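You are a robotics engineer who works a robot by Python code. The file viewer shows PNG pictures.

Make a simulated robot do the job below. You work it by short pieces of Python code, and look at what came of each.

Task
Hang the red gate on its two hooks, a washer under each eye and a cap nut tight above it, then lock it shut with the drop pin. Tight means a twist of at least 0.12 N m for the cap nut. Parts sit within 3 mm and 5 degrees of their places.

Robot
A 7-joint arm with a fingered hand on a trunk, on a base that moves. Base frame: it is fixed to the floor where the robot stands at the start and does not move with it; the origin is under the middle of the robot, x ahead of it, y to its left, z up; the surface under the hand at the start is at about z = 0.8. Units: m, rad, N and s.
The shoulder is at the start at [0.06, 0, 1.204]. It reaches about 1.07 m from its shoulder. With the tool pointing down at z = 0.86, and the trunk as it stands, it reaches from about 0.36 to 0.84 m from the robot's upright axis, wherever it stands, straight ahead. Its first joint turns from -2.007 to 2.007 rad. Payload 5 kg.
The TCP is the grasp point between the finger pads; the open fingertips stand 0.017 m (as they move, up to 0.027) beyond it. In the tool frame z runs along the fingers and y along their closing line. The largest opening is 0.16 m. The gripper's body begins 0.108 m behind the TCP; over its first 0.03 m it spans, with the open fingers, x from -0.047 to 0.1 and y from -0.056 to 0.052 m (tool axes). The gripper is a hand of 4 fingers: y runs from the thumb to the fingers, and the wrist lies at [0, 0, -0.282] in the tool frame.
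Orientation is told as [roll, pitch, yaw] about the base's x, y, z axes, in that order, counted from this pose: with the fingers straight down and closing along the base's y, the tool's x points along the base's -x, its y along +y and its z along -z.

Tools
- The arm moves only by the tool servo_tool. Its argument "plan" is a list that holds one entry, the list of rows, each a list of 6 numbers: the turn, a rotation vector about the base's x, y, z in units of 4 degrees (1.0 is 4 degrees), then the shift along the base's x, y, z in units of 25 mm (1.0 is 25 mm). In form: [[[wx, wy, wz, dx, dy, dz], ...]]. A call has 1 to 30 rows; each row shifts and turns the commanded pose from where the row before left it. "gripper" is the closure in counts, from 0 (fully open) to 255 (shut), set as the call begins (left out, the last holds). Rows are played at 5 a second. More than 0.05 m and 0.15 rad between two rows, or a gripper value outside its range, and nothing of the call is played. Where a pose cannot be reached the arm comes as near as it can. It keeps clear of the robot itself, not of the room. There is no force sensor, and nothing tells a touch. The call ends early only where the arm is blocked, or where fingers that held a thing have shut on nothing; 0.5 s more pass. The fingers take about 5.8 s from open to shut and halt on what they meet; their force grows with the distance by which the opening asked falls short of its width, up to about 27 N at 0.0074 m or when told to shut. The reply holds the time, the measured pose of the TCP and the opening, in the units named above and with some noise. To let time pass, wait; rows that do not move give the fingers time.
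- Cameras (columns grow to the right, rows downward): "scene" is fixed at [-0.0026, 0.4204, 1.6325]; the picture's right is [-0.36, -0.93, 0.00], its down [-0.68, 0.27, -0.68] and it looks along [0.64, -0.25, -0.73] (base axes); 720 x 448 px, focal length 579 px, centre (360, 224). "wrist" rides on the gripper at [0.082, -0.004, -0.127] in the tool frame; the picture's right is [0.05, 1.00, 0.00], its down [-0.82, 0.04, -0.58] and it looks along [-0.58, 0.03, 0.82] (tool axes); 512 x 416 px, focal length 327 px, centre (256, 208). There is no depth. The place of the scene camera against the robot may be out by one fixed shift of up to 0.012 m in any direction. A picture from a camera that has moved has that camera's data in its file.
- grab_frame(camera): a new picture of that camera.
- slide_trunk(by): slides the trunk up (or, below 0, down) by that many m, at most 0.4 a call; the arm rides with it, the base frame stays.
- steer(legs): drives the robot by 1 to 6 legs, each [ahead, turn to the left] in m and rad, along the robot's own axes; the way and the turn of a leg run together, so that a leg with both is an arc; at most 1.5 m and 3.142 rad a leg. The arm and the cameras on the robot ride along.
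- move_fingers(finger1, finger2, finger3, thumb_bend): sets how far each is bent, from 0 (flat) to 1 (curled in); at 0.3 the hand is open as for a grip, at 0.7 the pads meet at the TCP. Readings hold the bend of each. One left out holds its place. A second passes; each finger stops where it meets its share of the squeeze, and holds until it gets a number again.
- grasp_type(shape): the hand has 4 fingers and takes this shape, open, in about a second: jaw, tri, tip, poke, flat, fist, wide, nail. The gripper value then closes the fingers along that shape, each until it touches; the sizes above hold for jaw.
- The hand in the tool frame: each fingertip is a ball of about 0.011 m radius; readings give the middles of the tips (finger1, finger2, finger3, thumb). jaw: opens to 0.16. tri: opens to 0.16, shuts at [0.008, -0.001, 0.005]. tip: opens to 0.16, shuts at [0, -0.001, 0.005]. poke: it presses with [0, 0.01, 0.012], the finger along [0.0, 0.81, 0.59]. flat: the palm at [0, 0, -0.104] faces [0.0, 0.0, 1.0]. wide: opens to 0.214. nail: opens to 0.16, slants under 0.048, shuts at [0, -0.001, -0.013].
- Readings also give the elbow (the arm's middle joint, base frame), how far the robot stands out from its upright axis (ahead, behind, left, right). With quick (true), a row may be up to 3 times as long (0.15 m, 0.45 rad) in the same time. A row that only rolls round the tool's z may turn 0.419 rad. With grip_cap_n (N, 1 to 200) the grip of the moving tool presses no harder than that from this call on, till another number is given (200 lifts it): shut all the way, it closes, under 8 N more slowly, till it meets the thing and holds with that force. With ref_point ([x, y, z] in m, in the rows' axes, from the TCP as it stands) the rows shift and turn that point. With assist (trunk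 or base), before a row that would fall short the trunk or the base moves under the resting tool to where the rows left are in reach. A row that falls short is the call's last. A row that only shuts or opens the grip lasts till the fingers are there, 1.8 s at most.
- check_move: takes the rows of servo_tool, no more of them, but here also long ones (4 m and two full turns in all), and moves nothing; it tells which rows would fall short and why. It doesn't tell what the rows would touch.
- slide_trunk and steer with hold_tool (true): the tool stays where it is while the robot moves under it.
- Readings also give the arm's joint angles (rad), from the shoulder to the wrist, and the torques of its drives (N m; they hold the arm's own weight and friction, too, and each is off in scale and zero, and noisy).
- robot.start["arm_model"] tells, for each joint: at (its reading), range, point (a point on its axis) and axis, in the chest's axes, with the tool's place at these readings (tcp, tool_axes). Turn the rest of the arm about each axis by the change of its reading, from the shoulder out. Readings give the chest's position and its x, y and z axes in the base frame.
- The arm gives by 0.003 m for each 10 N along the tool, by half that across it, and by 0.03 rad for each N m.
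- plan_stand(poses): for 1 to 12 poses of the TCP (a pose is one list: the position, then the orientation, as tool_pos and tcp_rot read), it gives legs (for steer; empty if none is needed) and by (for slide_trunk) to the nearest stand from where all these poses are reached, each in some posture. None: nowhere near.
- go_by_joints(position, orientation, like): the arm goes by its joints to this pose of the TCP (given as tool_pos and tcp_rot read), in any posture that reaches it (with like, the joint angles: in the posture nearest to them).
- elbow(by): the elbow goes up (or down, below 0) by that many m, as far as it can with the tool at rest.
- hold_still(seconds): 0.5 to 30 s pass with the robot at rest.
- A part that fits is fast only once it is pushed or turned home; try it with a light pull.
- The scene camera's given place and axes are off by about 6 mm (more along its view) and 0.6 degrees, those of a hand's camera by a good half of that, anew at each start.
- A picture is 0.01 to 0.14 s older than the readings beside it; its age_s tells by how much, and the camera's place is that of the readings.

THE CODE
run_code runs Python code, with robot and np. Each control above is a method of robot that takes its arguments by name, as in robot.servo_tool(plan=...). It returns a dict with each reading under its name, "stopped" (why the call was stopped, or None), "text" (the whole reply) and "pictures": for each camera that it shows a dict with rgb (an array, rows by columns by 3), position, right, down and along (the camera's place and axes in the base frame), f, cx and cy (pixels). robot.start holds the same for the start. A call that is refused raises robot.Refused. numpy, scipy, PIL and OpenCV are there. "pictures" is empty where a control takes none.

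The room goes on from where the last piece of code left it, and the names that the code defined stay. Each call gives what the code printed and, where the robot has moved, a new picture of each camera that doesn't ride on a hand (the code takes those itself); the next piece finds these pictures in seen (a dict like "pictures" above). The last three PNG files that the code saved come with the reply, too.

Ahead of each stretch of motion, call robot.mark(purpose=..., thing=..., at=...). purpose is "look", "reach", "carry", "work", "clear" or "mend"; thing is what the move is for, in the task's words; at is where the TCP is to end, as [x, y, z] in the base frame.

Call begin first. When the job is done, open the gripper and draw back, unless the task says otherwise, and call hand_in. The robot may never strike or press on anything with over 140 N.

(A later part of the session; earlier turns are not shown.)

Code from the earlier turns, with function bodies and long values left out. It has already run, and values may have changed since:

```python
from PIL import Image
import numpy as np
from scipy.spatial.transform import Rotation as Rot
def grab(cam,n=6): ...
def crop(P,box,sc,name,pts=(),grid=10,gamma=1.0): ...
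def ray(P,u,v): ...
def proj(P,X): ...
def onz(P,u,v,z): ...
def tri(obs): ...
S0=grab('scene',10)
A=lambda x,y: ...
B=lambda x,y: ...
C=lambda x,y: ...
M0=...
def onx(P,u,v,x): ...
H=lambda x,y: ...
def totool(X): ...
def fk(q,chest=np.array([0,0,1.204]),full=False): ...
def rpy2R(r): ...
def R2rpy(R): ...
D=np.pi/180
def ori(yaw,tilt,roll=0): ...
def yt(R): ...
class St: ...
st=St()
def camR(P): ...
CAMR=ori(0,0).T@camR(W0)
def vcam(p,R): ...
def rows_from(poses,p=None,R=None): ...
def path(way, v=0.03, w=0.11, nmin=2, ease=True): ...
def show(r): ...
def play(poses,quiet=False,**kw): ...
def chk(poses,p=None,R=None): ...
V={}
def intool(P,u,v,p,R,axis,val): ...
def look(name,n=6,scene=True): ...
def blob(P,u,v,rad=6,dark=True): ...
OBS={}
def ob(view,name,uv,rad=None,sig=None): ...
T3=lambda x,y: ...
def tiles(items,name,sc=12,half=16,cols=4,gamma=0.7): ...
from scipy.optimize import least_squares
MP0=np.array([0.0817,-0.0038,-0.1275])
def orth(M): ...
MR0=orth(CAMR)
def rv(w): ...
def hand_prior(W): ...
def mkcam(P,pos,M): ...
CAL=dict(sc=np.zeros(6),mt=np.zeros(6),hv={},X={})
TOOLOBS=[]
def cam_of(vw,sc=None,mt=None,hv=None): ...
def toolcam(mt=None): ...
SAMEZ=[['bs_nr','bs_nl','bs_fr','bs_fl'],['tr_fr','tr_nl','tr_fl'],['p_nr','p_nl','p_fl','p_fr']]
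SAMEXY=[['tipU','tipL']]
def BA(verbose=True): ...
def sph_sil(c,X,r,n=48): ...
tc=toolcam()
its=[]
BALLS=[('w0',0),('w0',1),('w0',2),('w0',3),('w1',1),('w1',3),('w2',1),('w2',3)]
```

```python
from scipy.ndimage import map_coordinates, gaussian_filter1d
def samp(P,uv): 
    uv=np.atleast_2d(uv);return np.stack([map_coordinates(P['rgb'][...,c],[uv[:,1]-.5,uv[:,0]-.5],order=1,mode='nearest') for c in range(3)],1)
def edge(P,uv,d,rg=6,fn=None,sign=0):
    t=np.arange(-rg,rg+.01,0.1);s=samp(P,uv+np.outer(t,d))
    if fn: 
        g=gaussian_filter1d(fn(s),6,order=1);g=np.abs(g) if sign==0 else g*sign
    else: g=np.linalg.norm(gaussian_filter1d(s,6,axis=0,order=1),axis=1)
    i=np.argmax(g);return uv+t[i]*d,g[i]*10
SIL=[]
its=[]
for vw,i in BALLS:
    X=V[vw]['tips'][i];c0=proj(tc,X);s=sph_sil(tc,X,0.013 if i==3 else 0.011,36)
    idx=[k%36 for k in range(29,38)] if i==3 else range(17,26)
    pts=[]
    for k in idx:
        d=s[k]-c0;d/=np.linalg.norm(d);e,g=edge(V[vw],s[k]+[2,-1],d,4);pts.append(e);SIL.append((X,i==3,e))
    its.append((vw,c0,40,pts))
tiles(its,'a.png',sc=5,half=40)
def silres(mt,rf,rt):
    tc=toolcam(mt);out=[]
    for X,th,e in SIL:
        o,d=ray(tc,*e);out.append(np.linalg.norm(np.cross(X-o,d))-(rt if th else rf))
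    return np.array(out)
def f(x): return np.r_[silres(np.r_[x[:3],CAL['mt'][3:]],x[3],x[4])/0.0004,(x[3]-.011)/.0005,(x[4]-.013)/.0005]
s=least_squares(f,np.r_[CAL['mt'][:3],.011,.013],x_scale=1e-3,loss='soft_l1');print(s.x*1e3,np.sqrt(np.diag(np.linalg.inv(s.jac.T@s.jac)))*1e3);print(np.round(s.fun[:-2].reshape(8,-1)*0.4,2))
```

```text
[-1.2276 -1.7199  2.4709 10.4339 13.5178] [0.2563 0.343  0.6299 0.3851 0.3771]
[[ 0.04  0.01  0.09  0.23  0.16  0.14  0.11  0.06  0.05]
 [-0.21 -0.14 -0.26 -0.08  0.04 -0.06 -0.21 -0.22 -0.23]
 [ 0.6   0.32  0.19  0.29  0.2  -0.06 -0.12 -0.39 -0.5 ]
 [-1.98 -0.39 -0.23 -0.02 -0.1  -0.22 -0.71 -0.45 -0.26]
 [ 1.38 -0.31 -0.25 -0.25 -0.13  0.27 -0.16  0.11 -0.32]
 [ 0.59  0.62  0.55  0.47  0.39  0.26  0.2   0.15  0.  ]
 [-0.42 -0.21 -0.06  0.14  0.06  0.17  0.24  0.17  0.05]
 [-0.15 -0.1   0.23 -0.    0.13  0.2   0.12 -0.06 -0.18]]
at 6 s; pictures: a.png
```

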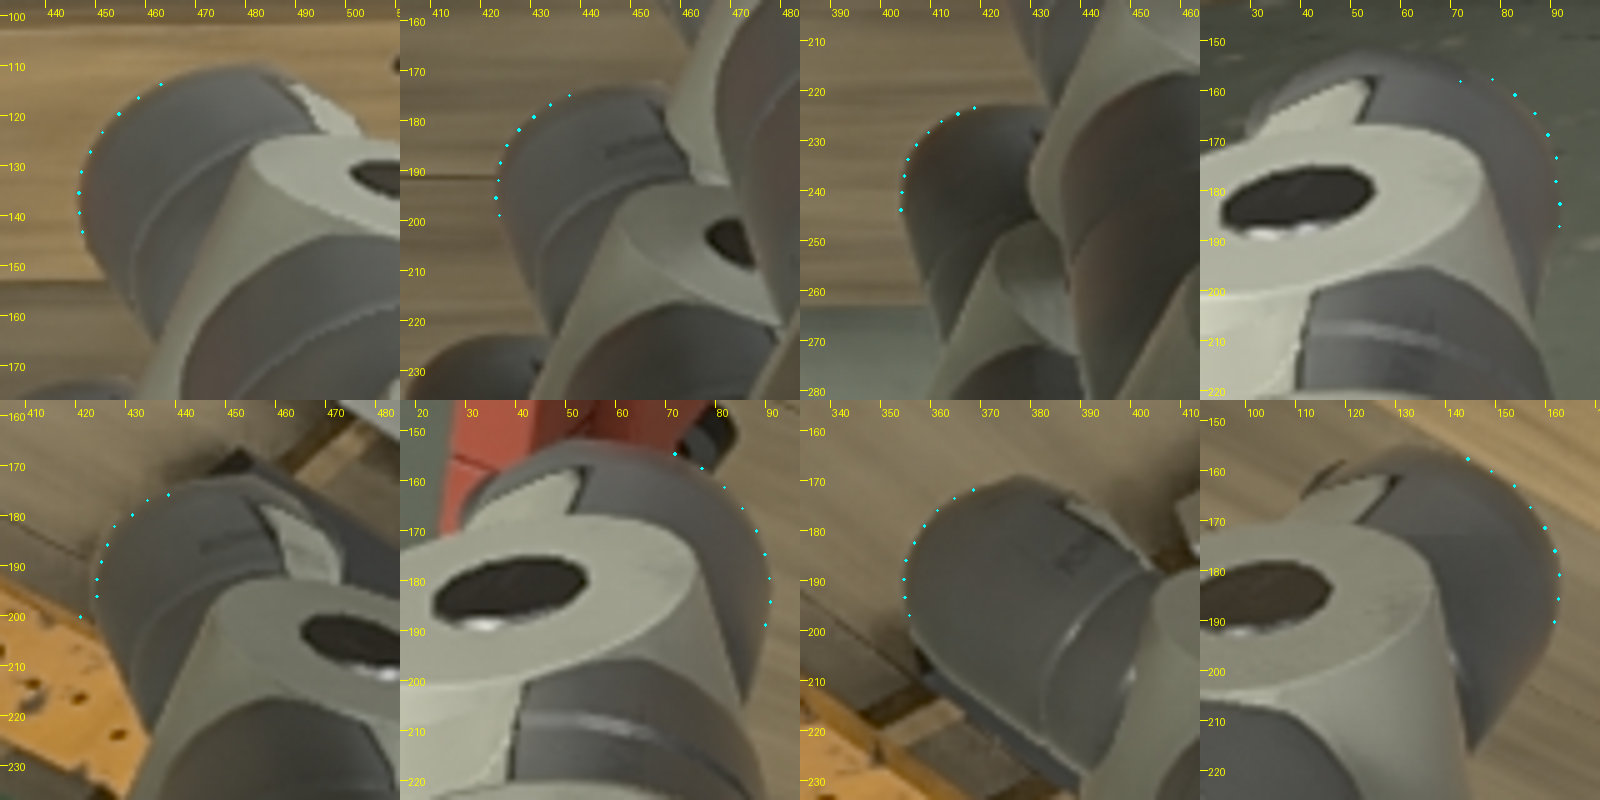

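```python
tcf=toolcam(np.r_[s.x[:3],CAL['mt'][3:]])
TOOLOBS[:]=[(V[vw]['tips'][i],proj(tcf,V[vw]['tips'][i]),1.3) for vw,i in BALLS]
BA(verbose=['tipL','tipU','wa1','wa2','tr_fl','bs_nl','keep','eyeU','eyeL'])
def scene_in_tool(vw,wv):
    c=cam_of(vw);p,R=cam_of(wv)['H'];return mkcam(c,R.T@(c['position']-p),R.T@camR(c))
c0,c1,c2=scene_in_tool('s0','w0'),scene_in_tool('w1s','w1'),scene_in_tool('w2s','w2')
G=lambda x,y:(200+x/6,170+y/6);F=lambda x,y:(200+x/4,y/4)
for a,b in [(F(520,220),G(369,211)),(F(520,315),G(354,308)),(F(553,199),G(405,166))]:
    print(tri([(c1,*a),(c2,*b)]))
tc=toolcam()
for n,uv,x in [('w1 f dip',T3(1431,619),.0125),('w1 th ip',T3(117,545),.015),('w1 th mcp',T3(85,728),.017),('w2 f dip',T3(1296,601),.0125),('w2 f pip',T3(1500,820),.0135),('w2 th ip',T3(308,555),.015),('w2 th mcp',T3(15,745),.017)]:
    print(n,onx(tc,*uv,x))
for n,p,x in [('f1 pip',H(480,640),0.0435),('f1 dip',H(365,862),0.0425),('th pip',H(1150,385),0.017),('th dip',H(1178,556),0.015)]:
    print(n,onx(c0,*p,x))
# post
for n,s_,w_ in [('post_br',B(440,716),T3(816,582)),('post_tr',B(208,146),None)]:
    if w_: print(n,tri([(cam_of('s0'),*s_),(cam_of('w2'),*w_)]))
print('post_tr',tri([(cam_of('s0'),*B(208,146)),(cam_of('w1'),*T3(1256,1016))]),'post_tf',tri([(cam_of('s0'),*B(182,56)),(cam_of('w1'),*T3(1192,1055))]))
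```

```text
cost 23.98985267639558 n 100 scene [ 3.13 -7.23  7.29  0.11  0.19  0.27] mount [-1.18 -1.83  2.41  0.03  0.11  0.22] +- [0.4  0.46 0.4  0.09 0.13 0.13]
w0 [ 0.05  0.27 -0.2   0.06  0.06  0.03]
w1 [-0.16 -0.24  0.56 -0.05 -0.1  -0.05]
w2 [ 0.1  -0.01 -0.33  0.03  0.03  0.  ]
bs_nl [0.5687 0.4667 0.8239] [1.1 1.3 1.4] s0:0.0 w1:0.0 w2:0.1
eyeL [0.4556 0.0791 0.8671] [1.  0.7 2. ] s0:0.3 w0:0.2
eyeU [0.456  0.0794 1.0162] [0.7 0.6 1.5] s0:0.1 w0:0.1
keep [0.6154 0.2399 0.9598] [1.2 0.8 1.6] s0:0.1 w0:0.2 w1:0.3
tipL [0.6007 0.4629 0.9083] [1.  1.2 1.3] s0:0.1 w1:0.5 w2:0.3
tipU [0.6007 0.463  1.0586] [1.  1.2 0.8] s0:0.2 w1:0.3 w2:0.2
tr_fl [0.4623 0.472  0.8069] [0.9 1.3 1.4] s0:0.1 w1:0.0 w2:0.0
wa1 [0.4416 0.4485 0.8182] [0.8 1.2 1.6] w2:0.1 s0:0.2 w1:0.1
wa2 [0.4447 0.4009 0.8181] [0.8 1.1 1.6] w2:0.1 s0:0.0 w1:0.1
(array([-0.064 ,  0.0063, -0.1535]), [array([ 0.3, -0.2]), array([-0.3,  0.2])])
(array([-0.063 ,  0.007 , -0.1246]), [array([-0.1,  0. ]), array([ 0.1, -0. ])])
(array([-0.0641, -0.0068, -0.1534]), [array([ 0.2, -0.1]), array([-0.2,  0.1])])
w1 f dip [ 0.0125  0.0826 -0.0217]
w1 th ip [ 0.015  -0.0832 -0.0206]
w1 th mcp [ 0.017  -0.0665 -0.0561]
w2 f dip [ 0.0125  0.0663 -0.0187]
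w2 f pip [ 0.0135  0.0685 -0.0582]
w2 th ip [ 0.015  -0.0597 -0.0211]
w2 th mcp [ 0.017  -0.0713 -0.0586]
f1 pip [ 0.0435  0.0723 -0.0563]
f1 dip [ 0.0425  0.0866 -0.0175]
th pip [ 0.017  -0.0667 -0.0553]
th dip [ 0.015  -0.0852 -0.0169]
post_br (array([0.5819, 0.501 , 0.8242]), [array([-0.1, -0.4]), array([ 0.3, -0.4])])
post_tr (array([0.5812, 0.4996, 1.0967]), [array([-0.1, -0.5]), array([ 0.2, -0.6])]) post_tf (array([0.6142, 0.502 , 1.098 ]), [array([0.1, 0.4]), array([-0.1,  0.4])])
at 6 s; pictures: none, as the robot has not moved
```

```python
PIN=np.array([0,-0.0003,0.005])
def at(X,yaw,tilt,off=PIN,roll=0):
    R=ori(yaw,tilt,roll);return (np.array(X,float)-R@off,R)
wa2=CAL['X']['wa2']
r=play(path([at(wa2+[-0.003,-0.004,0.03],55,37)],v=0.018,w=0.06),gripper=194)
print(r['text'])
W=look('w3')
c=cam_of('w3')
crop(W,(0,0,512,416),3,'a.png',grid=20,gamma=0.75,pts=[proj(c,X) for X in CAL['X'].values()])
```

```text
t 8.5 stopped None pos [0.4393, 0.3953, 0.8519] err mm [-0.4  0.7 -0.2] ytr [54.89 36.9  -0.11] w 0.038
t: 8.5
tool_pos: [0.4393, 0.3953, 0.8519]
tcp_rot: [-0.002, -0.644, 0.958]
grip_width: 0.038
shape: tip
bend: [0.05, 0.6, 0.05, 0.61]
fingertips: [[0.0303, 0.1191, -0.0097], [-0.0005, 0.0301, 0.0062], [-0.0296, 0.1193, -0.0094], [-0.0004, -0.0314, 0.0042]]
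joint angles: [-0.86, 0.749, -0.127, 2.265, -0.199, -0.627, -1.199]
joint torques: [-1.43, -21.77, -1.29, -5.12, 0.4, -0.96, 0.2]
elbow: [0.2534, 0.2172, 1.4609]
joints allow a turn about the tool's z of: [6.283, -3.316]
trunk travel left (down, up): [-0.813, 0.177]
robot x, y, heading: [0.0012, -0.0016, 0.005]
stands out: [0.5, 0.302, 0.494, 0.345]
chest position: [-0.0008, 0.0004, 1.2038]
chest axes: [[1.0, 0.0, -0.0001], [0.0, 1.0, 0.0], [0.0001, 0.0, 1.0]]
w3 cam in tool [ 0.0822 -0.0045 -0.1281] drot deg [-0.0732  0.0882 -0.0651]
at 8 s; pictures: scene, a.png
```

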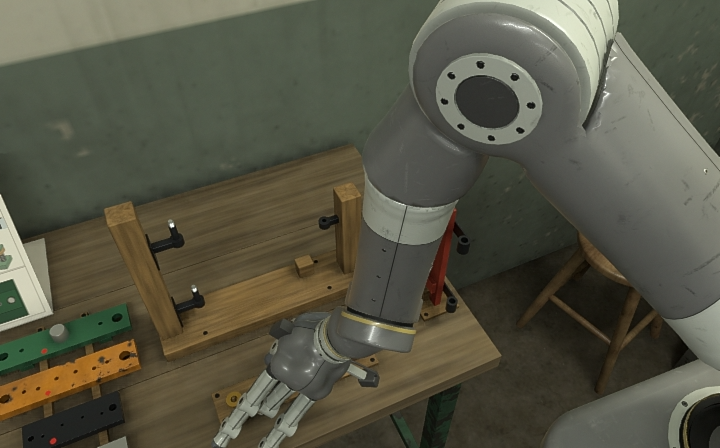

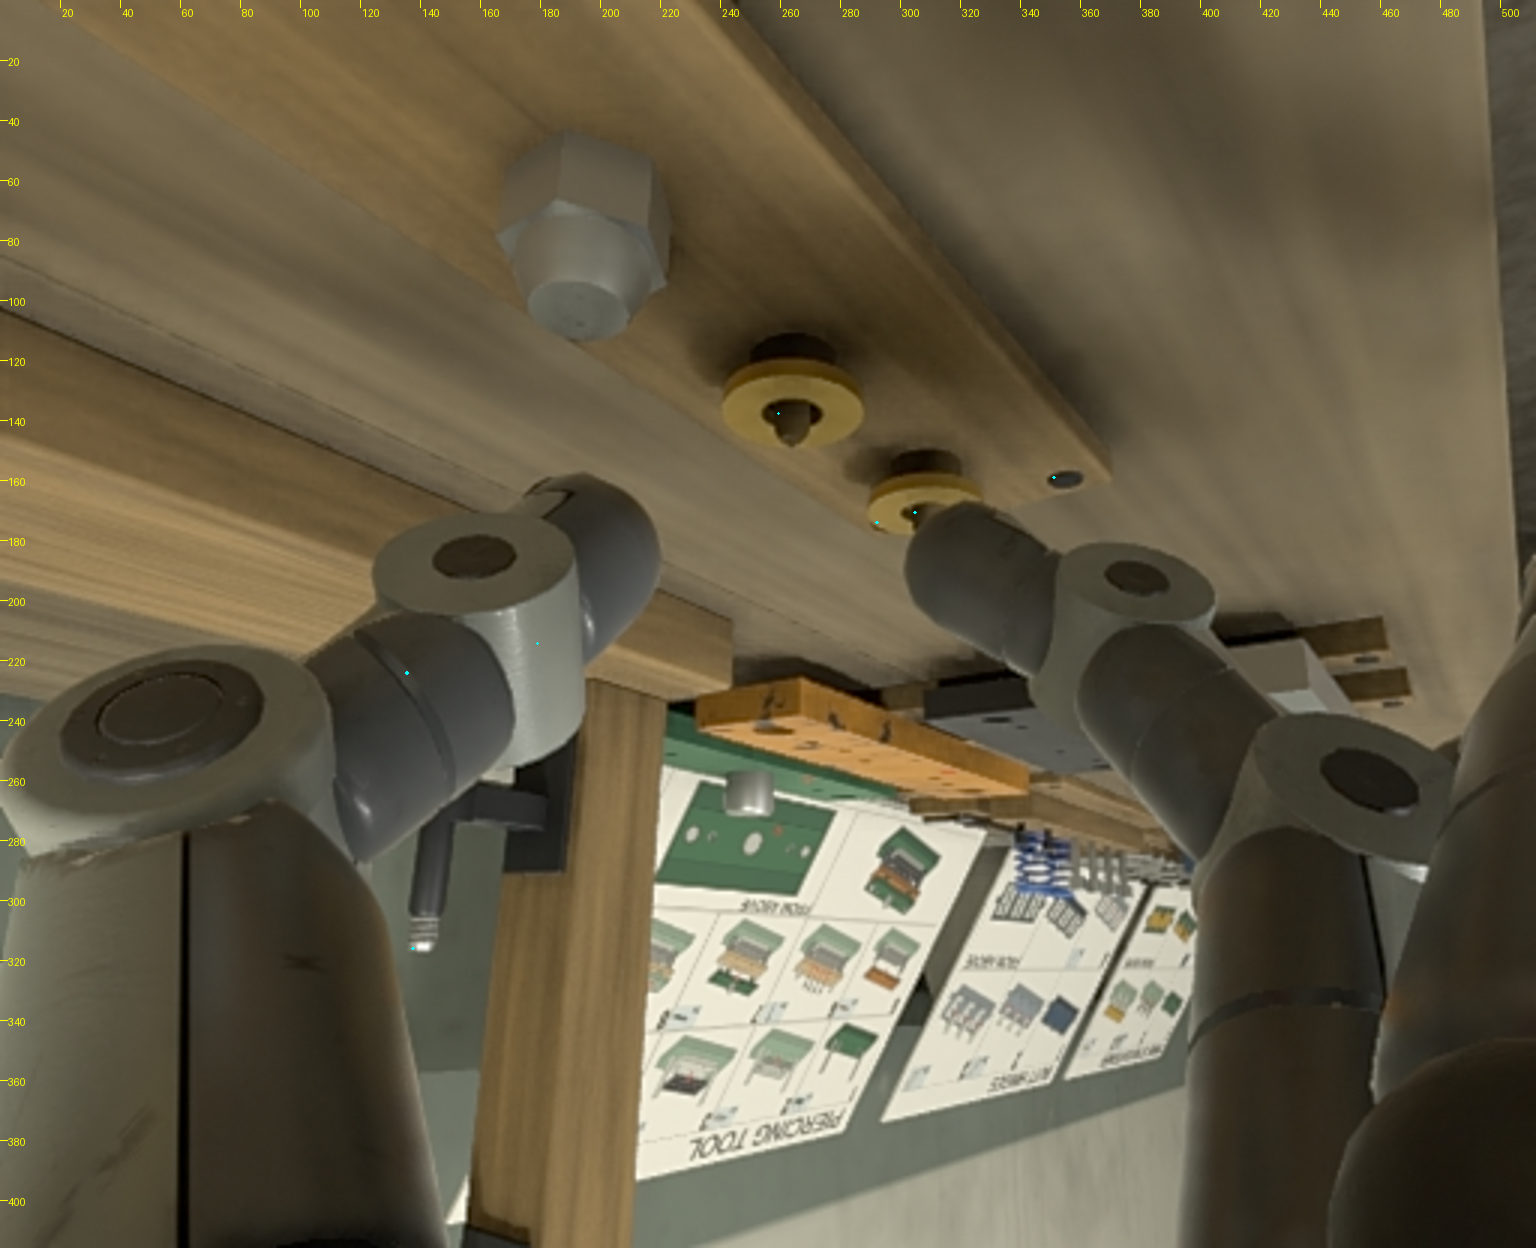

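```python
import inspect
HV=np.r_[[.0009]*3,[.12*D]*3]
def BA(verbose=True):
    names=sorted({n for v,n in OBS});names=[n for n in names if sum(1 for k in OBS if k[1]==n)>1]
    obs=[(k,o) for k,o in OBS.items() if k[1] in names]
    views=sorted({k[0] for k,o in obs});wv=[v for v in views if V[v]['cx']!=360]
    X0=[CAL['X'][n] if n in CAL['X'] else tri([(cam_of(k[0]),*o[0]) for k,o in obs if k[1]==n])[0] for n in names]
    x0=np.r_[CAL['sc'],CAL['mt'],np.concatenate([CAL['hv'].get(v,np.zeros(6)) for v in wv]),np.ravel(X0)]
    byv={v:([names.index(k[1]) for k,o in obs if k[0]==v],np.array([o[0] for k,o in obs if k[0]==v]),np.array([o[1] for k,o in obs if k[0]==v])) for v in views}
    def res(x):
        sc,mt=x[:6],x[6:12];hv=x[12:12+6*len(wv)].reshape(-1,6);X=x[12+6*len(wv):].reshape(-1,3);out=[]
        for v in views:
            c=cam_of(v,sc,mt,hv[wv.index(v)] if v in wv else None);i,uv,s=byv[v]
            out.append(((proj(c,X[i])-uv)/s[:,None]).ravel())
        out+=[sc/np.r_[[.009]*3,[.6*D]*3],mt/np.r_[[.003]*3,[.35*D]*3],(hv/HV).ravel()]
        for g in SAMEZ:
            z=X[[names.index(n) for n in g if n in names],2];out.append((z-z.mean())/0.0001)
        for g in SAMEXY:
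            z=X[[names.index(n) for n in g if n in names],:2];out.append(((z-z.mean(0))/0.0001).ravel())
        tc=toolcam(mt)
        for Xt,uv,s in TOOLOBS: out.append((proj(tc,Xt)-uv)/s)
        return np.concatenate(out)
    sol=least_squares(res,x0,x_scale=1e-3,loss='soft_l1',f_scale=2,max_nfev=25);x=sol.x
    cov=np.sqrt(np.diag(np.linalg.inv(sol.jac.T@sol.jac)))
    CAL['sc'],CAL['mt']=x[:6],x[6:12]
    for i,v in enumerate(wv): CAL['hv'][v]=x[12+6*i:18+6*i]
    X=x[12+6*len(wv):].reshape(-1,3);sX=cov[12+6*len(wv):].reshape(-1,3)
    CAL['X'].update(dict(zip(names,X)))
    u=np.r_[[1e3]*3,[1/D]*3]
    print('cost %.1f'%sol.cost,'n',len(sol.fun)-len(x),'scene',np.round(x[:6]*u,2),'mount',np.round(x[6:12]*u,2))
    if verbose:
        for v in wv[-6:]: print(v,np.round(CAL['hv'][v]*u,2),'hand-cmd mm',np.round((cam_of(v)['H'][0]-V[v]['cmd'][0])*1e3,1))
        for i,n in enumerate(names):
            if verbose is True or n in verbose: print(n,X[i],np.round(sX[i]*1e3,1),' '.join('%s:%.1f'%(k[0],np.linalg.norm(proj(cam_of(k[0]),X[i])-o[0])) for k,o in obs if k[1]==n))
ob('w3','tr_nl',T3(1065,479),9);ob('w3','wa2',T3(793,412.5),sig=0.3);ob('w3','tipL',T3(420.5,951),sig=0.3);ob('w3','wa1',T3(926,512),sig=0.7)
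ob('w3','nutL',T3(578,311),sig=0.4);ob('w2','nutL',T3(829,118),sig=0.4);ob('w1','nutL',T3(1051,224),sig=0.5);ob('s0','nutL',(215+703/9,325+430/9),sig=0.4)
BA(['tipL','tipU','wa1','wa2','tr_nl','nutL'])
def circ(c,X,r,n=24,R=np.eye(3)):
    th=np.arange(n)*2*np.pi/n;return proj(c,np.array(X)+r*np.c_[np.cos(th),np.sin(th),0*th]@R.T)
c=cam_of('w3');X=CAL['X']
cor=onz(c,*T3(1110,479),X['tr_nl'][2]-0.0005);print(cor)
crop(V['w3'],(150,30,390,200),6,'a.png',gamma=0.6,pts=list(circ(c,X['wa2'],0.012))+list(circ(c,X['wa2']-[0,0,0.003],0.012))+list(circ(c,X['wa2'],0.005,12))+list(circ(c,X['nutL'],0.006,12))+[proj(c,cor-[0,0,d]) for d in(0,0.003,0.006)]+list(circ(c,X['nutL']-[0,0,0.01],0.011,24))+list(circ(c,X['nutL']-[0,0,0.02],0.011,24)))
tc=toolcam()
for n,uv,x in [('f dip',T3(1137,578),.0125),('f pip',T3(1369,780),.0135),('th ip',T3(474,556),.015),('th mcp',T3(160,708),.017)]:
    print(n,onx(tc,*uv,x))
```

```text
cost 24.0 n 113 scene [ 2.29 -7.7   7.83  0.14  0.2   0.34] mount [-1.21 -2.17  2.41 -0.03  0.11  0.14]
w0 [ 0.17  0.28 -0.44  0.09  0.1   0.06] hand-cmd mm [ 0.5 -0.2  0.4]
w1 [-0.79  0.14  0.85 -0.07 -0.13 -0.06] hand-cmd mm [-1.4  0.2  1.4]
w2 [-0.52  0.22 -0.15  0.07  0.03  0.02] hand-cmd mm [-0.4 -0.  -1.1]
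w3 [ 1.25 -0.6  -0.27 -0.02  0.   -0.01] hand-cmd mm [ 0.7 -0.3 -0.5]
nutL [0.4474 0.3538 0.8257] [0.9 0.8 1.1] w3:0.1 w2:0.1 w1:0.2 s0:0.3
tipL [0.6    0.4636 0.9086] [1.  1.1 1. ] s0:0.1 w1:0.5 w2:0.3 w3:0.0
tipU [0.6    0.4636 1.0588] [1.  1.1 0.8] s0:0.2 w1:0.3 w2:0.1
tr_nl [0.4176 0.4697 0.8071] [0.8 1.1 1.1] s0:0.0 w1:0.0 w2:0.0 w3:0.0
wa1 [0.4409 0.4492 0.8179] [0.9 1.1 1.2] w2:0.0 s0:0.2 w1:0.2 w3:0.3
wa2 [0.4441 0.4016 0.8176] [0.8 1.  1.1] w2:0.1 s0:0.2 w1:0.2 w3:0.1
[0.4096 0.4751 0.8066]
f dip [ 0.0125  0.0466 -0.0145]
f pip [ 0.0135  0.058  -0.0532]
th ip [ 0.015  -0.0397 -0.0199]
th mcp [ 0.017  -0.0613 -0.0529]
at 8 s; pictures: a.png
```

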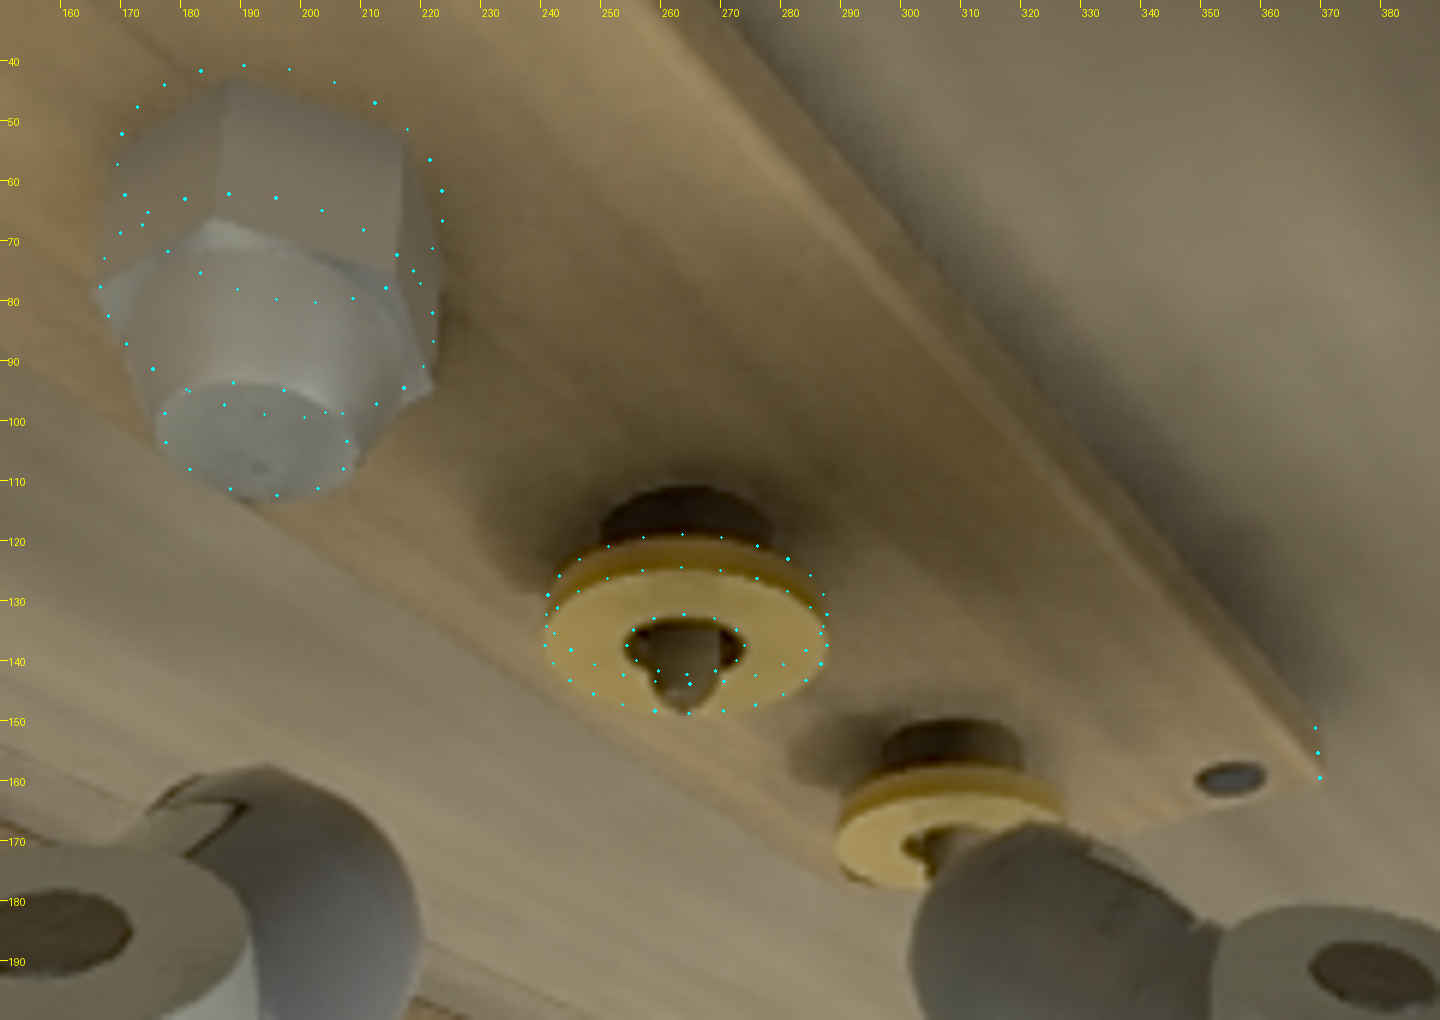

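```python
r=play(path([at([0.4438,0.4018,0.8200],55,35)],v=0.009))
W=look('w4',scene=False)
c=cam_of('w4');tc=toolcam()
crop(W,(150,110,390,280),6,'a.png',gamma=0.6,pts=list(circ(c,X['wa2'],0.012))+[proj(tc,PIN)]+[proj(tc,t) for t in W['tips'][[1,3]]])
print(W['tips'],r['joint torques'])
for v in ('w2','w3','w4'):
    p,R=fk(np.array(V[v]['q']));print(v,(p-V[v]['cmd'][0])*1e3,yt(R),yt(cam_of(v)['H'][1]))
```

```text
t 10.0 stopped None pos [0.4411, 0.3985, 0.8279] err mm [-0.8 -1.1  3.8] ytr [55.12 35.01 -0.63] w 0.0384
w4 cam in tool [ 0.082  -0.005  -0.1266] drot deg [ 0.0122 -0.0858 -0.0659]
[[ 0.0303  0.1191 -0.0097]
 [-0.0005  0.0301  0.0062]
 [-0.0296  0.1193 -0.0094]
 [ 0.0002 -0.031   0.0039]] [-2.33, -19.62, -1.12, -3.56, 0.19, -0.39, 0.31]
w2 [-0.4248 -0.8726 -1.7261] [43.9567 14.9284 -0.0018] [44.0366 15.0438  0.0587]
w3 [0.879  0.8038 0.3918] [54.8598 36.9334 -0.0727] [54.9223 36.8399 -0.1131]
w4 [-0.0629 -0.4125  2.172 ] [55.1232 35.0765 -0.6086] [55.1593 35.0503 -0.6598]
at 10 s; pictures: scene, a.png
```

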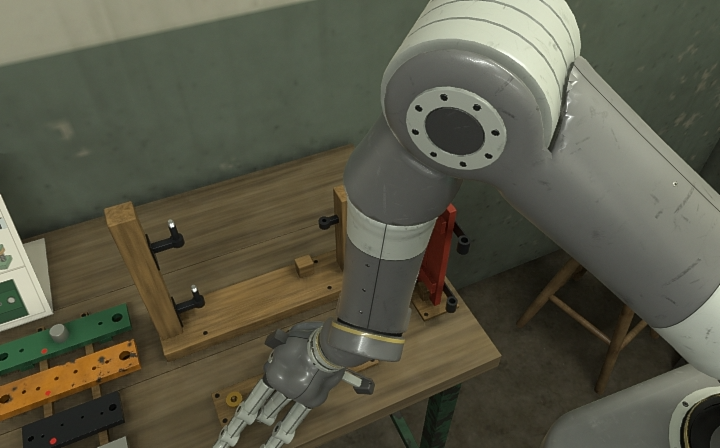

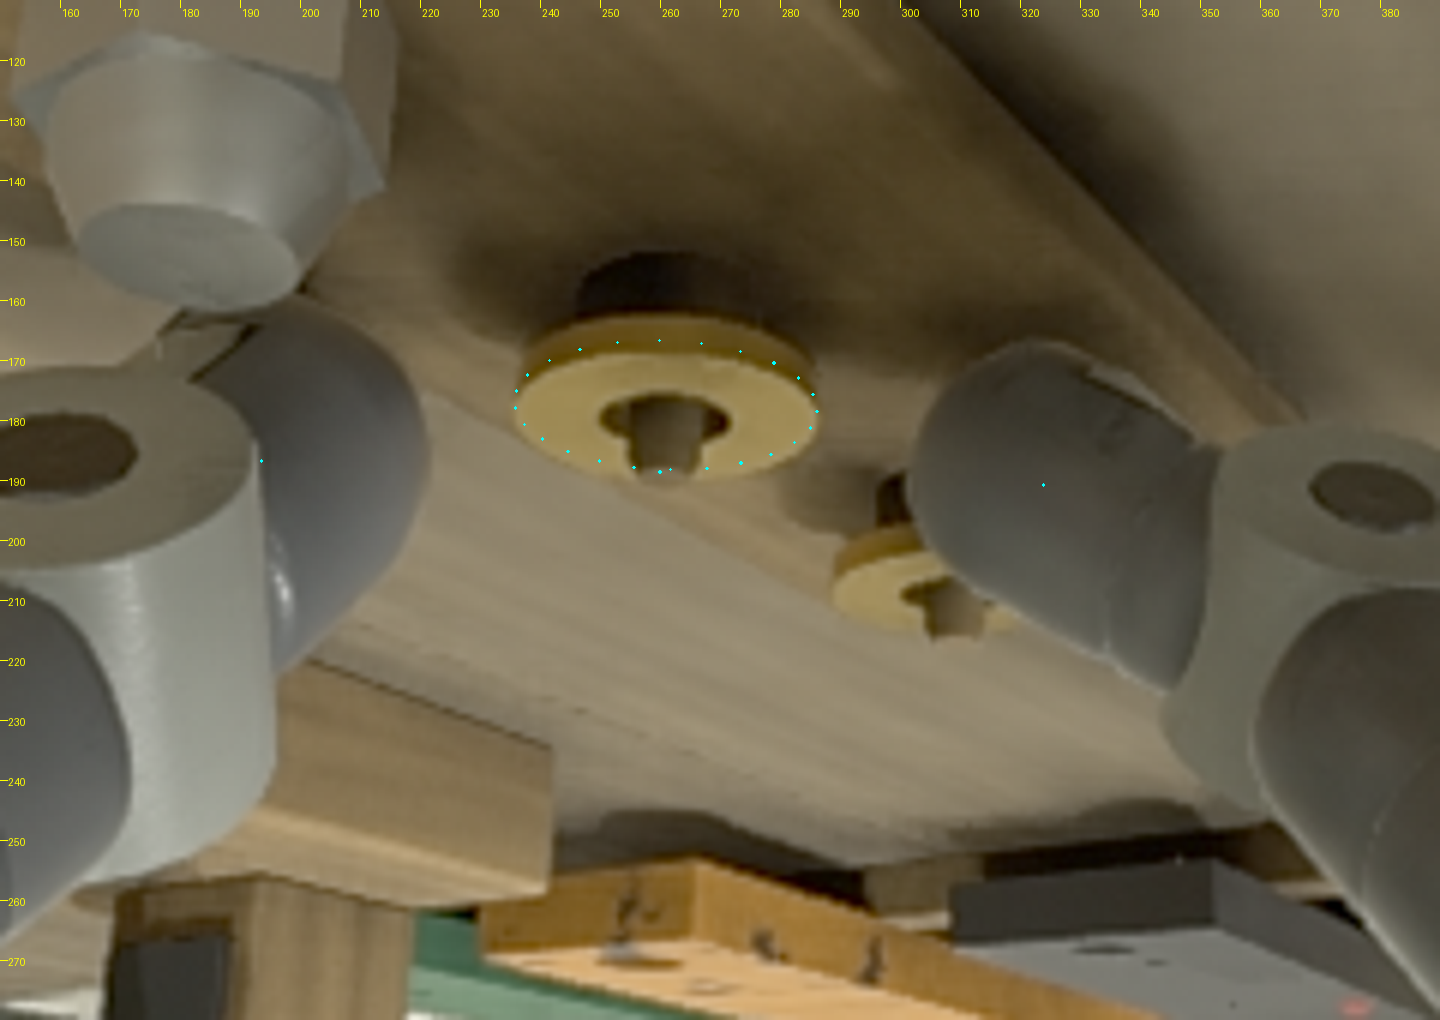

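```python
def jac(q):
    p,R,pts,axs=fk(np.array(q),full=True);return np.r_[np.cross(axs,p-pts).T,axs.T]
for l in st.log[-2:]:
    rr=l[2];print(rr['joint angles'],rr['joint torques'],rr['chest position'],rr['bend'])
    q=np.array(rr['joint angles']);p,R=fk(q,np.array(rr['chest position']))
    e=np.r_[p-l[0],Rot.from_matrix(R@l[1].T).as_rotvec()];print(e,np.linalg.pinv(jac(q))@e)
print(jac(q))
print(r['text'])
Sx=grab('scene',6);crop(Sx,(190,300,400,448),7,'a.png',gamma=0.7)
crop(W,(0,0,512,416),3,'b.png',grid=20,gamma=0.6)
```

```text
[-0.86, 0.749, -0.127, 2.265, -0.199, -0.627, -1.199] [-1.43, -21.77, -1.29, -5.12, 0.4, -0.96, 0.2] [-0.0008, 0.0004, 1.2038] [0.05, 0.6, 0.05, 0.61]
[ 0.0001  0.0012  0.0002 -0.0015 -0.0002 -0.0032] [-0.0053 -0.0004 -0.0012 -0.0023  0.0056  0.0054 -0.0011]
[-0.878, 0.815, -0.131, 2.215, -0.185, -0.606, -1.206] [-2.33, -19.62, -1.12, -3.56, 0.19, -0.39, 0.31] [-0.0014, 0.0002, 1.2039] [0.05, 0.6, 0.05, 0.61]
[-0.0015 -0.0002  0.0021 -0.0039 -0.0079 -0.0039] [-0.0181 -0.0055 -0.0098  0.0077  0.0226 -0.002  -0.0081]
[[ 0.3993 -0.2414 -0.4855 -0.4159  0.1261 -0.0356 -0.    ]
 [-0.3818 -0.2907  0.4376 -0.4509 -0.0597 -0.2033 -0.    ]
 [-0.     -0.5511 -0.0282 -0.2437  0.018  -0.1303 -0.    ]
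 [ 0.     -0.7694  0.4648 -0.7056  0.1486 -0.6366  0.3373]
 [ 0.0001  0.6387  0.5599  0.7022  0.0155  0.492   0.4653]
 [-1.      0.0001  0.686  -0.0951 -0.9888 -0.5938 -0.8183]]
t: 10.0
tool_pos: [0.4411, 0.3985, 0.8279]
tcp_rot: [-0.011, -0.611, 0.962]
grip_width: 0.0384
shape: tip
bend: [0.05, 0.6, 0.05, 0.61]
fingertips: [[0.0303, 0.1191, -0.0097], [-0.0005, 0.0301, 0.0062], [-0.0296, 0.1193, -0.0094], [0.0002, -0.031, 0.0039]]
joint angles: [-0.878, 0.815, -0.131, 2.215, -0.185, -0.606, -1.206]
joint torques: [-2.33, -19.62, -1.12, -3.56, 0.19, -0.39, 0.31]
elbow: [0.2601, 0.2319, 1.442]
joints allow a turn about the tool's z of: [6.283, -3.316]
trunk travel left (down, up): [-0.813, 0.177]
robot x, y, heading: [0.0012, -0.0016, 0.005]
stands out: [0.502, 0.302, 0.5, 0.345]
chest position: [-0.0014, 0.0002, 1.2039]
chest axes: [[1.0, -0.0001, 0.0004], [0.0001, 1.0, 0.0001], [-0.0004, -0.0001, 1.0]]
at 10 s; pictures: a.png, b.png
```

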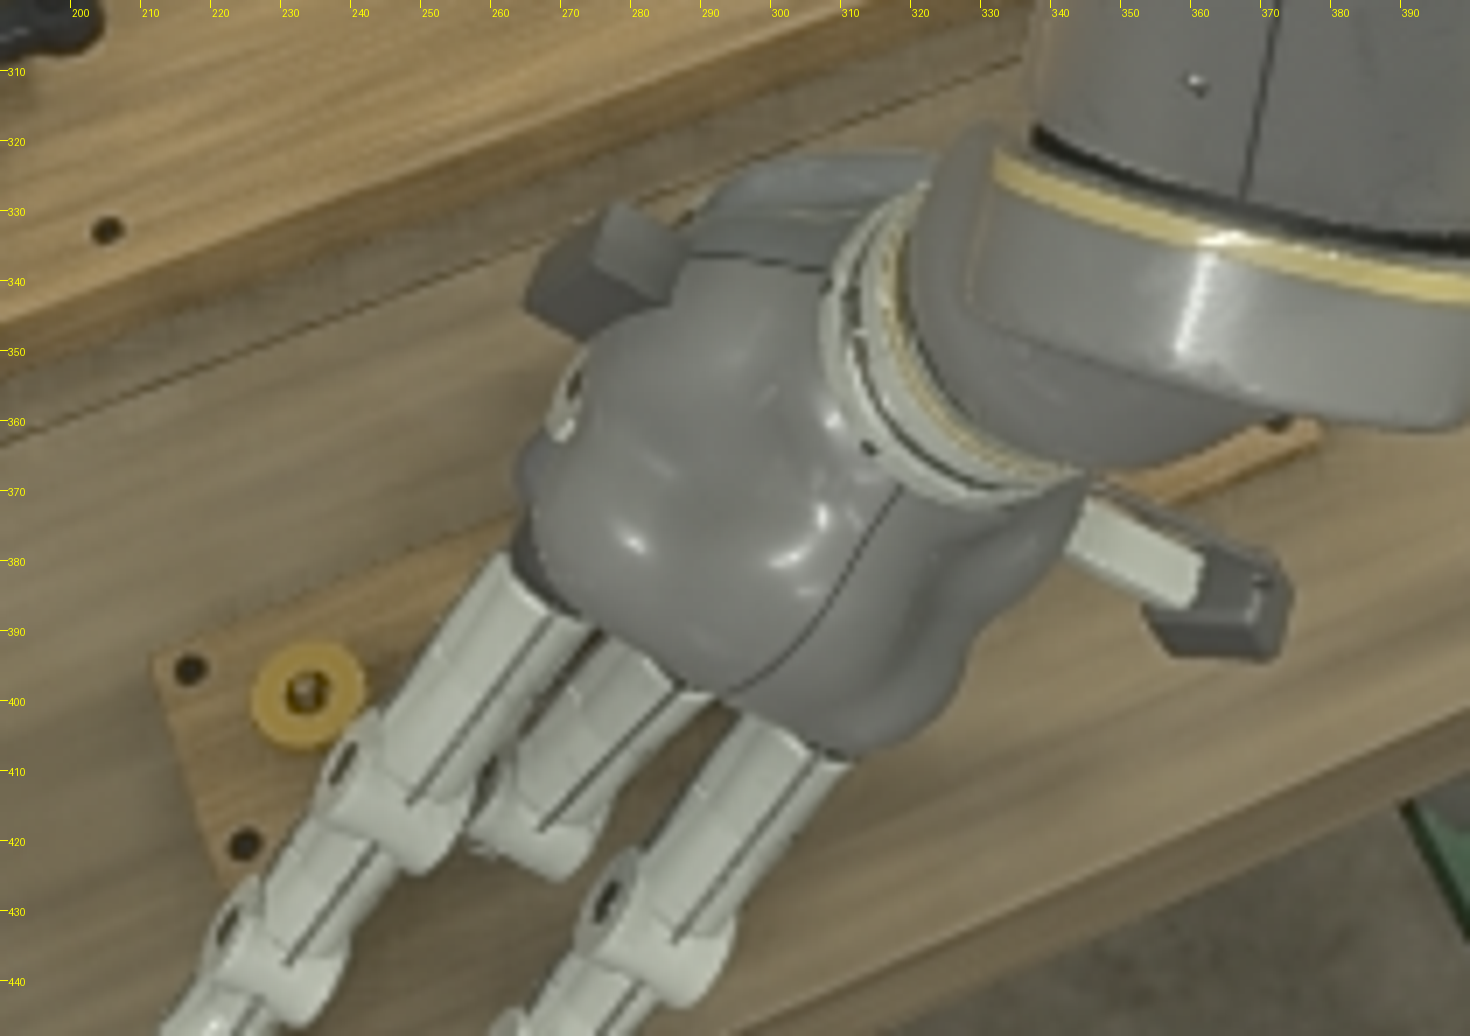

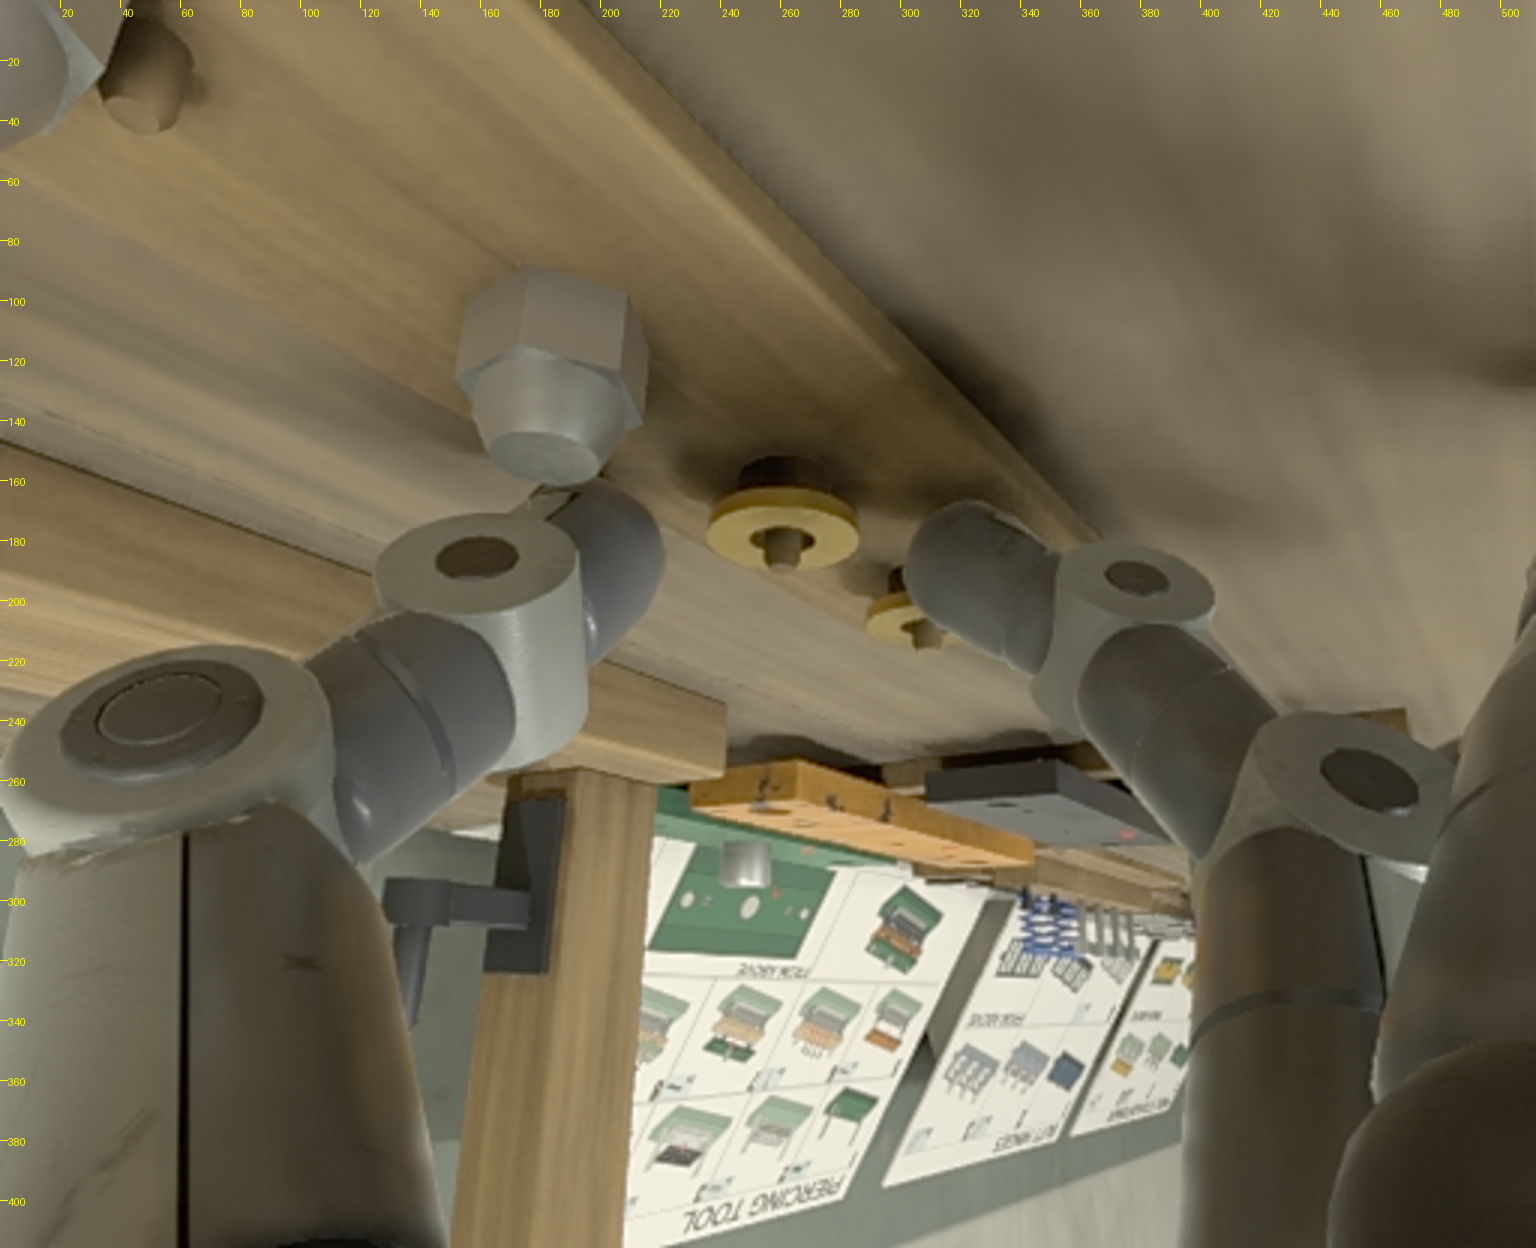

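```python
Z=lambda x,y:(150+x/6,110+y/6)
ob('w4','wa2',Z(665,418),sig=0.3);ob('w4','nutL',Z(189,256),sig=0.4);ob('w4','wa1',Z(951,594),sig=0.5)
ob('w4','base_nl',Z(550,890),sig=0.4);ob('w3','base_nl',T3(732,688),sig=0.4);ob('w2','base_nl',T3(917,582),sig=0.5);ob('w1','base_nl',T3(1159,554),sig=0.5)
ob('w4','or_c',T3(797,810),sig=0.4);ob('w3','or_c',T3(800,723),sig=0.4);ob('w2','or_c',T3(975,622),sig=0.6)
BA(['tipL','wa1','wa2','tr_nl','nutL','base_nl','or_c'])
p,R=cam_of('w4')['H'];print(p+V['w4']['tips']@R.T,yt(R));print('washer in tool',R.T@(CAL['X']['wa2']-p))
crop(V['w4'],(160,140,230,200),14,'a.png',gamma=0.45,grid=5)
crop(V['w3'],(160,140,230,200),14,'b.png',gamma=0.45,grid=5)
```

```text
cost 25.4 n 127 scene [ 2.32 -7.89  7.72  0.15  0.19  0.35] mount [-1.16 -2.14  2.41 -0.02  0.09  0.14]
w0 [ 0.19  0.39 -0.43  0.1   0.1   0.07] hand-cmd mm [ 0.5 -0.1  0.4]
w1 [-0.76  0.2   0.86 -0.06 -0.13 -0.05] hand-cmd mm [-1.4  0.3  1.4]
w2 [-0.46  0.25 -0.07  0.09  0.02  0.03] hand-cmd mm [-0.3  0.  -1.1]
w3 [ 1.35 -0.51 -0.08 -0.03  0.   -0.01] hand-cmd mm [ 0.8 -0.2 -0.3]
w4 [-0.14 -0.27 -0.28  0.    0.   -0.05] hand-cmd mm [-0.4 -1.6  3.2]
base_nl [0.5493 0.5342 0.8235] [1.1 1.4 1. ] w4:0.1 w3:0.3 w2:0.4 w1:0.3
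nutL [0.4474 0.3538 0.8259] [0.8 0.7 0.9] w3:0.1 w2:0.1 w1:0.2 s0:0.3 w4:0.0
or_c [0.5426 0.5676 0.8296] [1.3 1.9 1.1] w4:0.2 w3:0.2 w2:0.1
tipL [0.5999 0.4636 0.9088] [0.9 0.9 0.8] s0:0.1 w1:0.5 w2:0.3 w3:0.0
tr_nl [0.4176 0.4697 0.8073] [0.7 1.  0.9] s0:0.0 w1:0.0 w2:0.0 w3:0.0
wa1 [0.441  0.4493 0.8181] [0.7 1.  0.9] w2:0.1 s0:0.2 w1:0.2 w3:0.2 w4:0.2
wa2 [0.4441 0.4016 0.8178] [0.7 0.9 0.8] w2:0.1 s0:0.2 w1:0.2 w3:0.1 w4:0.0
[[0.3268 0.4419 0.8167]
 [0.4193 0.4186 0.8222]
 [0.3548 0.4824 0.8508]
 [0.4681 0.3818 0.8243]] [55.1084 35.0518 -0.6582]
washer in tool [0.0018 0.0001 0.0103]
at 10 s; pictures: a.png, b.png
```

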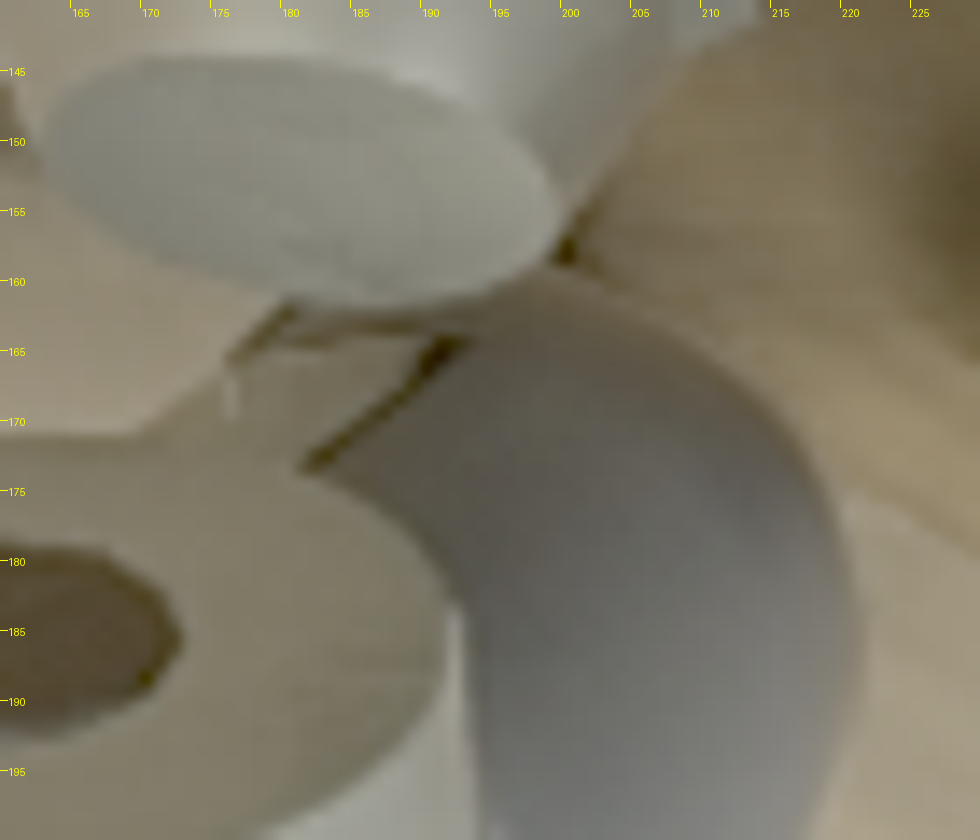

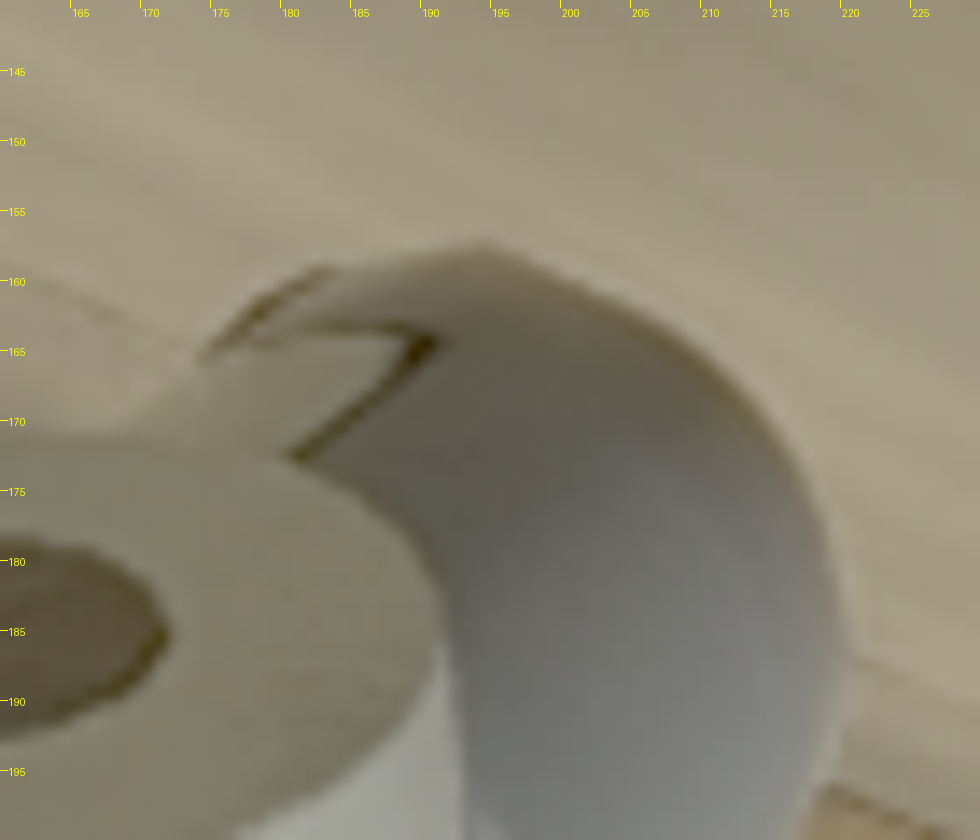

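```python
tg=at([0.4441,0.4017,0.8222],55,35,roll=-1.5)
r=play([tg]*4,gripper=255,grip_cap_n=6)
print(r['text'])
W=look('w5',scene=False)
crop(W,(180,130,340,240),9,'a.png',gamma=0.55,pts=[proj(tc,t) for t in W['tips'][[1,3]]])
```

```text
t 11.3 stopped None pos [0.443, 0.3999, 0.8274] err mm [0.9 0.3 1.1] ytr [54.83 34.89 -1.38] w 0.0193
t: 11.3
tool_pos: [0.443, 0.3999, 0.8274]
tcp_rot: [-0.024, -0.609, 0.957]
grip_width: 0.0193
shape: tip
bend: [0.06, 0.66, 0.06, 0.65]
fingertips: [[0.0301, 0.1178, -0.0085], [-0.0006, 0.0192, 0.0059], [-0.0306, 0.1184, -0.0098], [-0.0009, -0.0228, 0.0037]]
joint angles: [-0.906, 0.813, -0.145, 2.217, -0.15, -0.599, -1.215]
joint torques: [-0.83, -22.03, -1.24, -4.2, 0.21, -0.65, 0.27]
elbow: [0.2563, 0.2386, 1.4417]
joints allow a turn about the tool's z of: [6.283, -3.316]
trunk travel left (down, up): [-0.813, 0.177]
robot x, y, heading: [0.0012, -0.0016, 0.005]
stands out: [0.497, 0.302, 0.502, 0.345]
chest position: [-0.0009, 0.0005, 1.2038]
chest axes: [[1.0, 0.0, 0.0], [0.0, 1.0, -0.0002], [0.0, 0.0002, 1.0]]
w5 cam in tool [ 0.0822 -0.0026 -0.1274] drot deg [0.141 0.06  0.022]
at 11 s; pictures: scene, a.png
```

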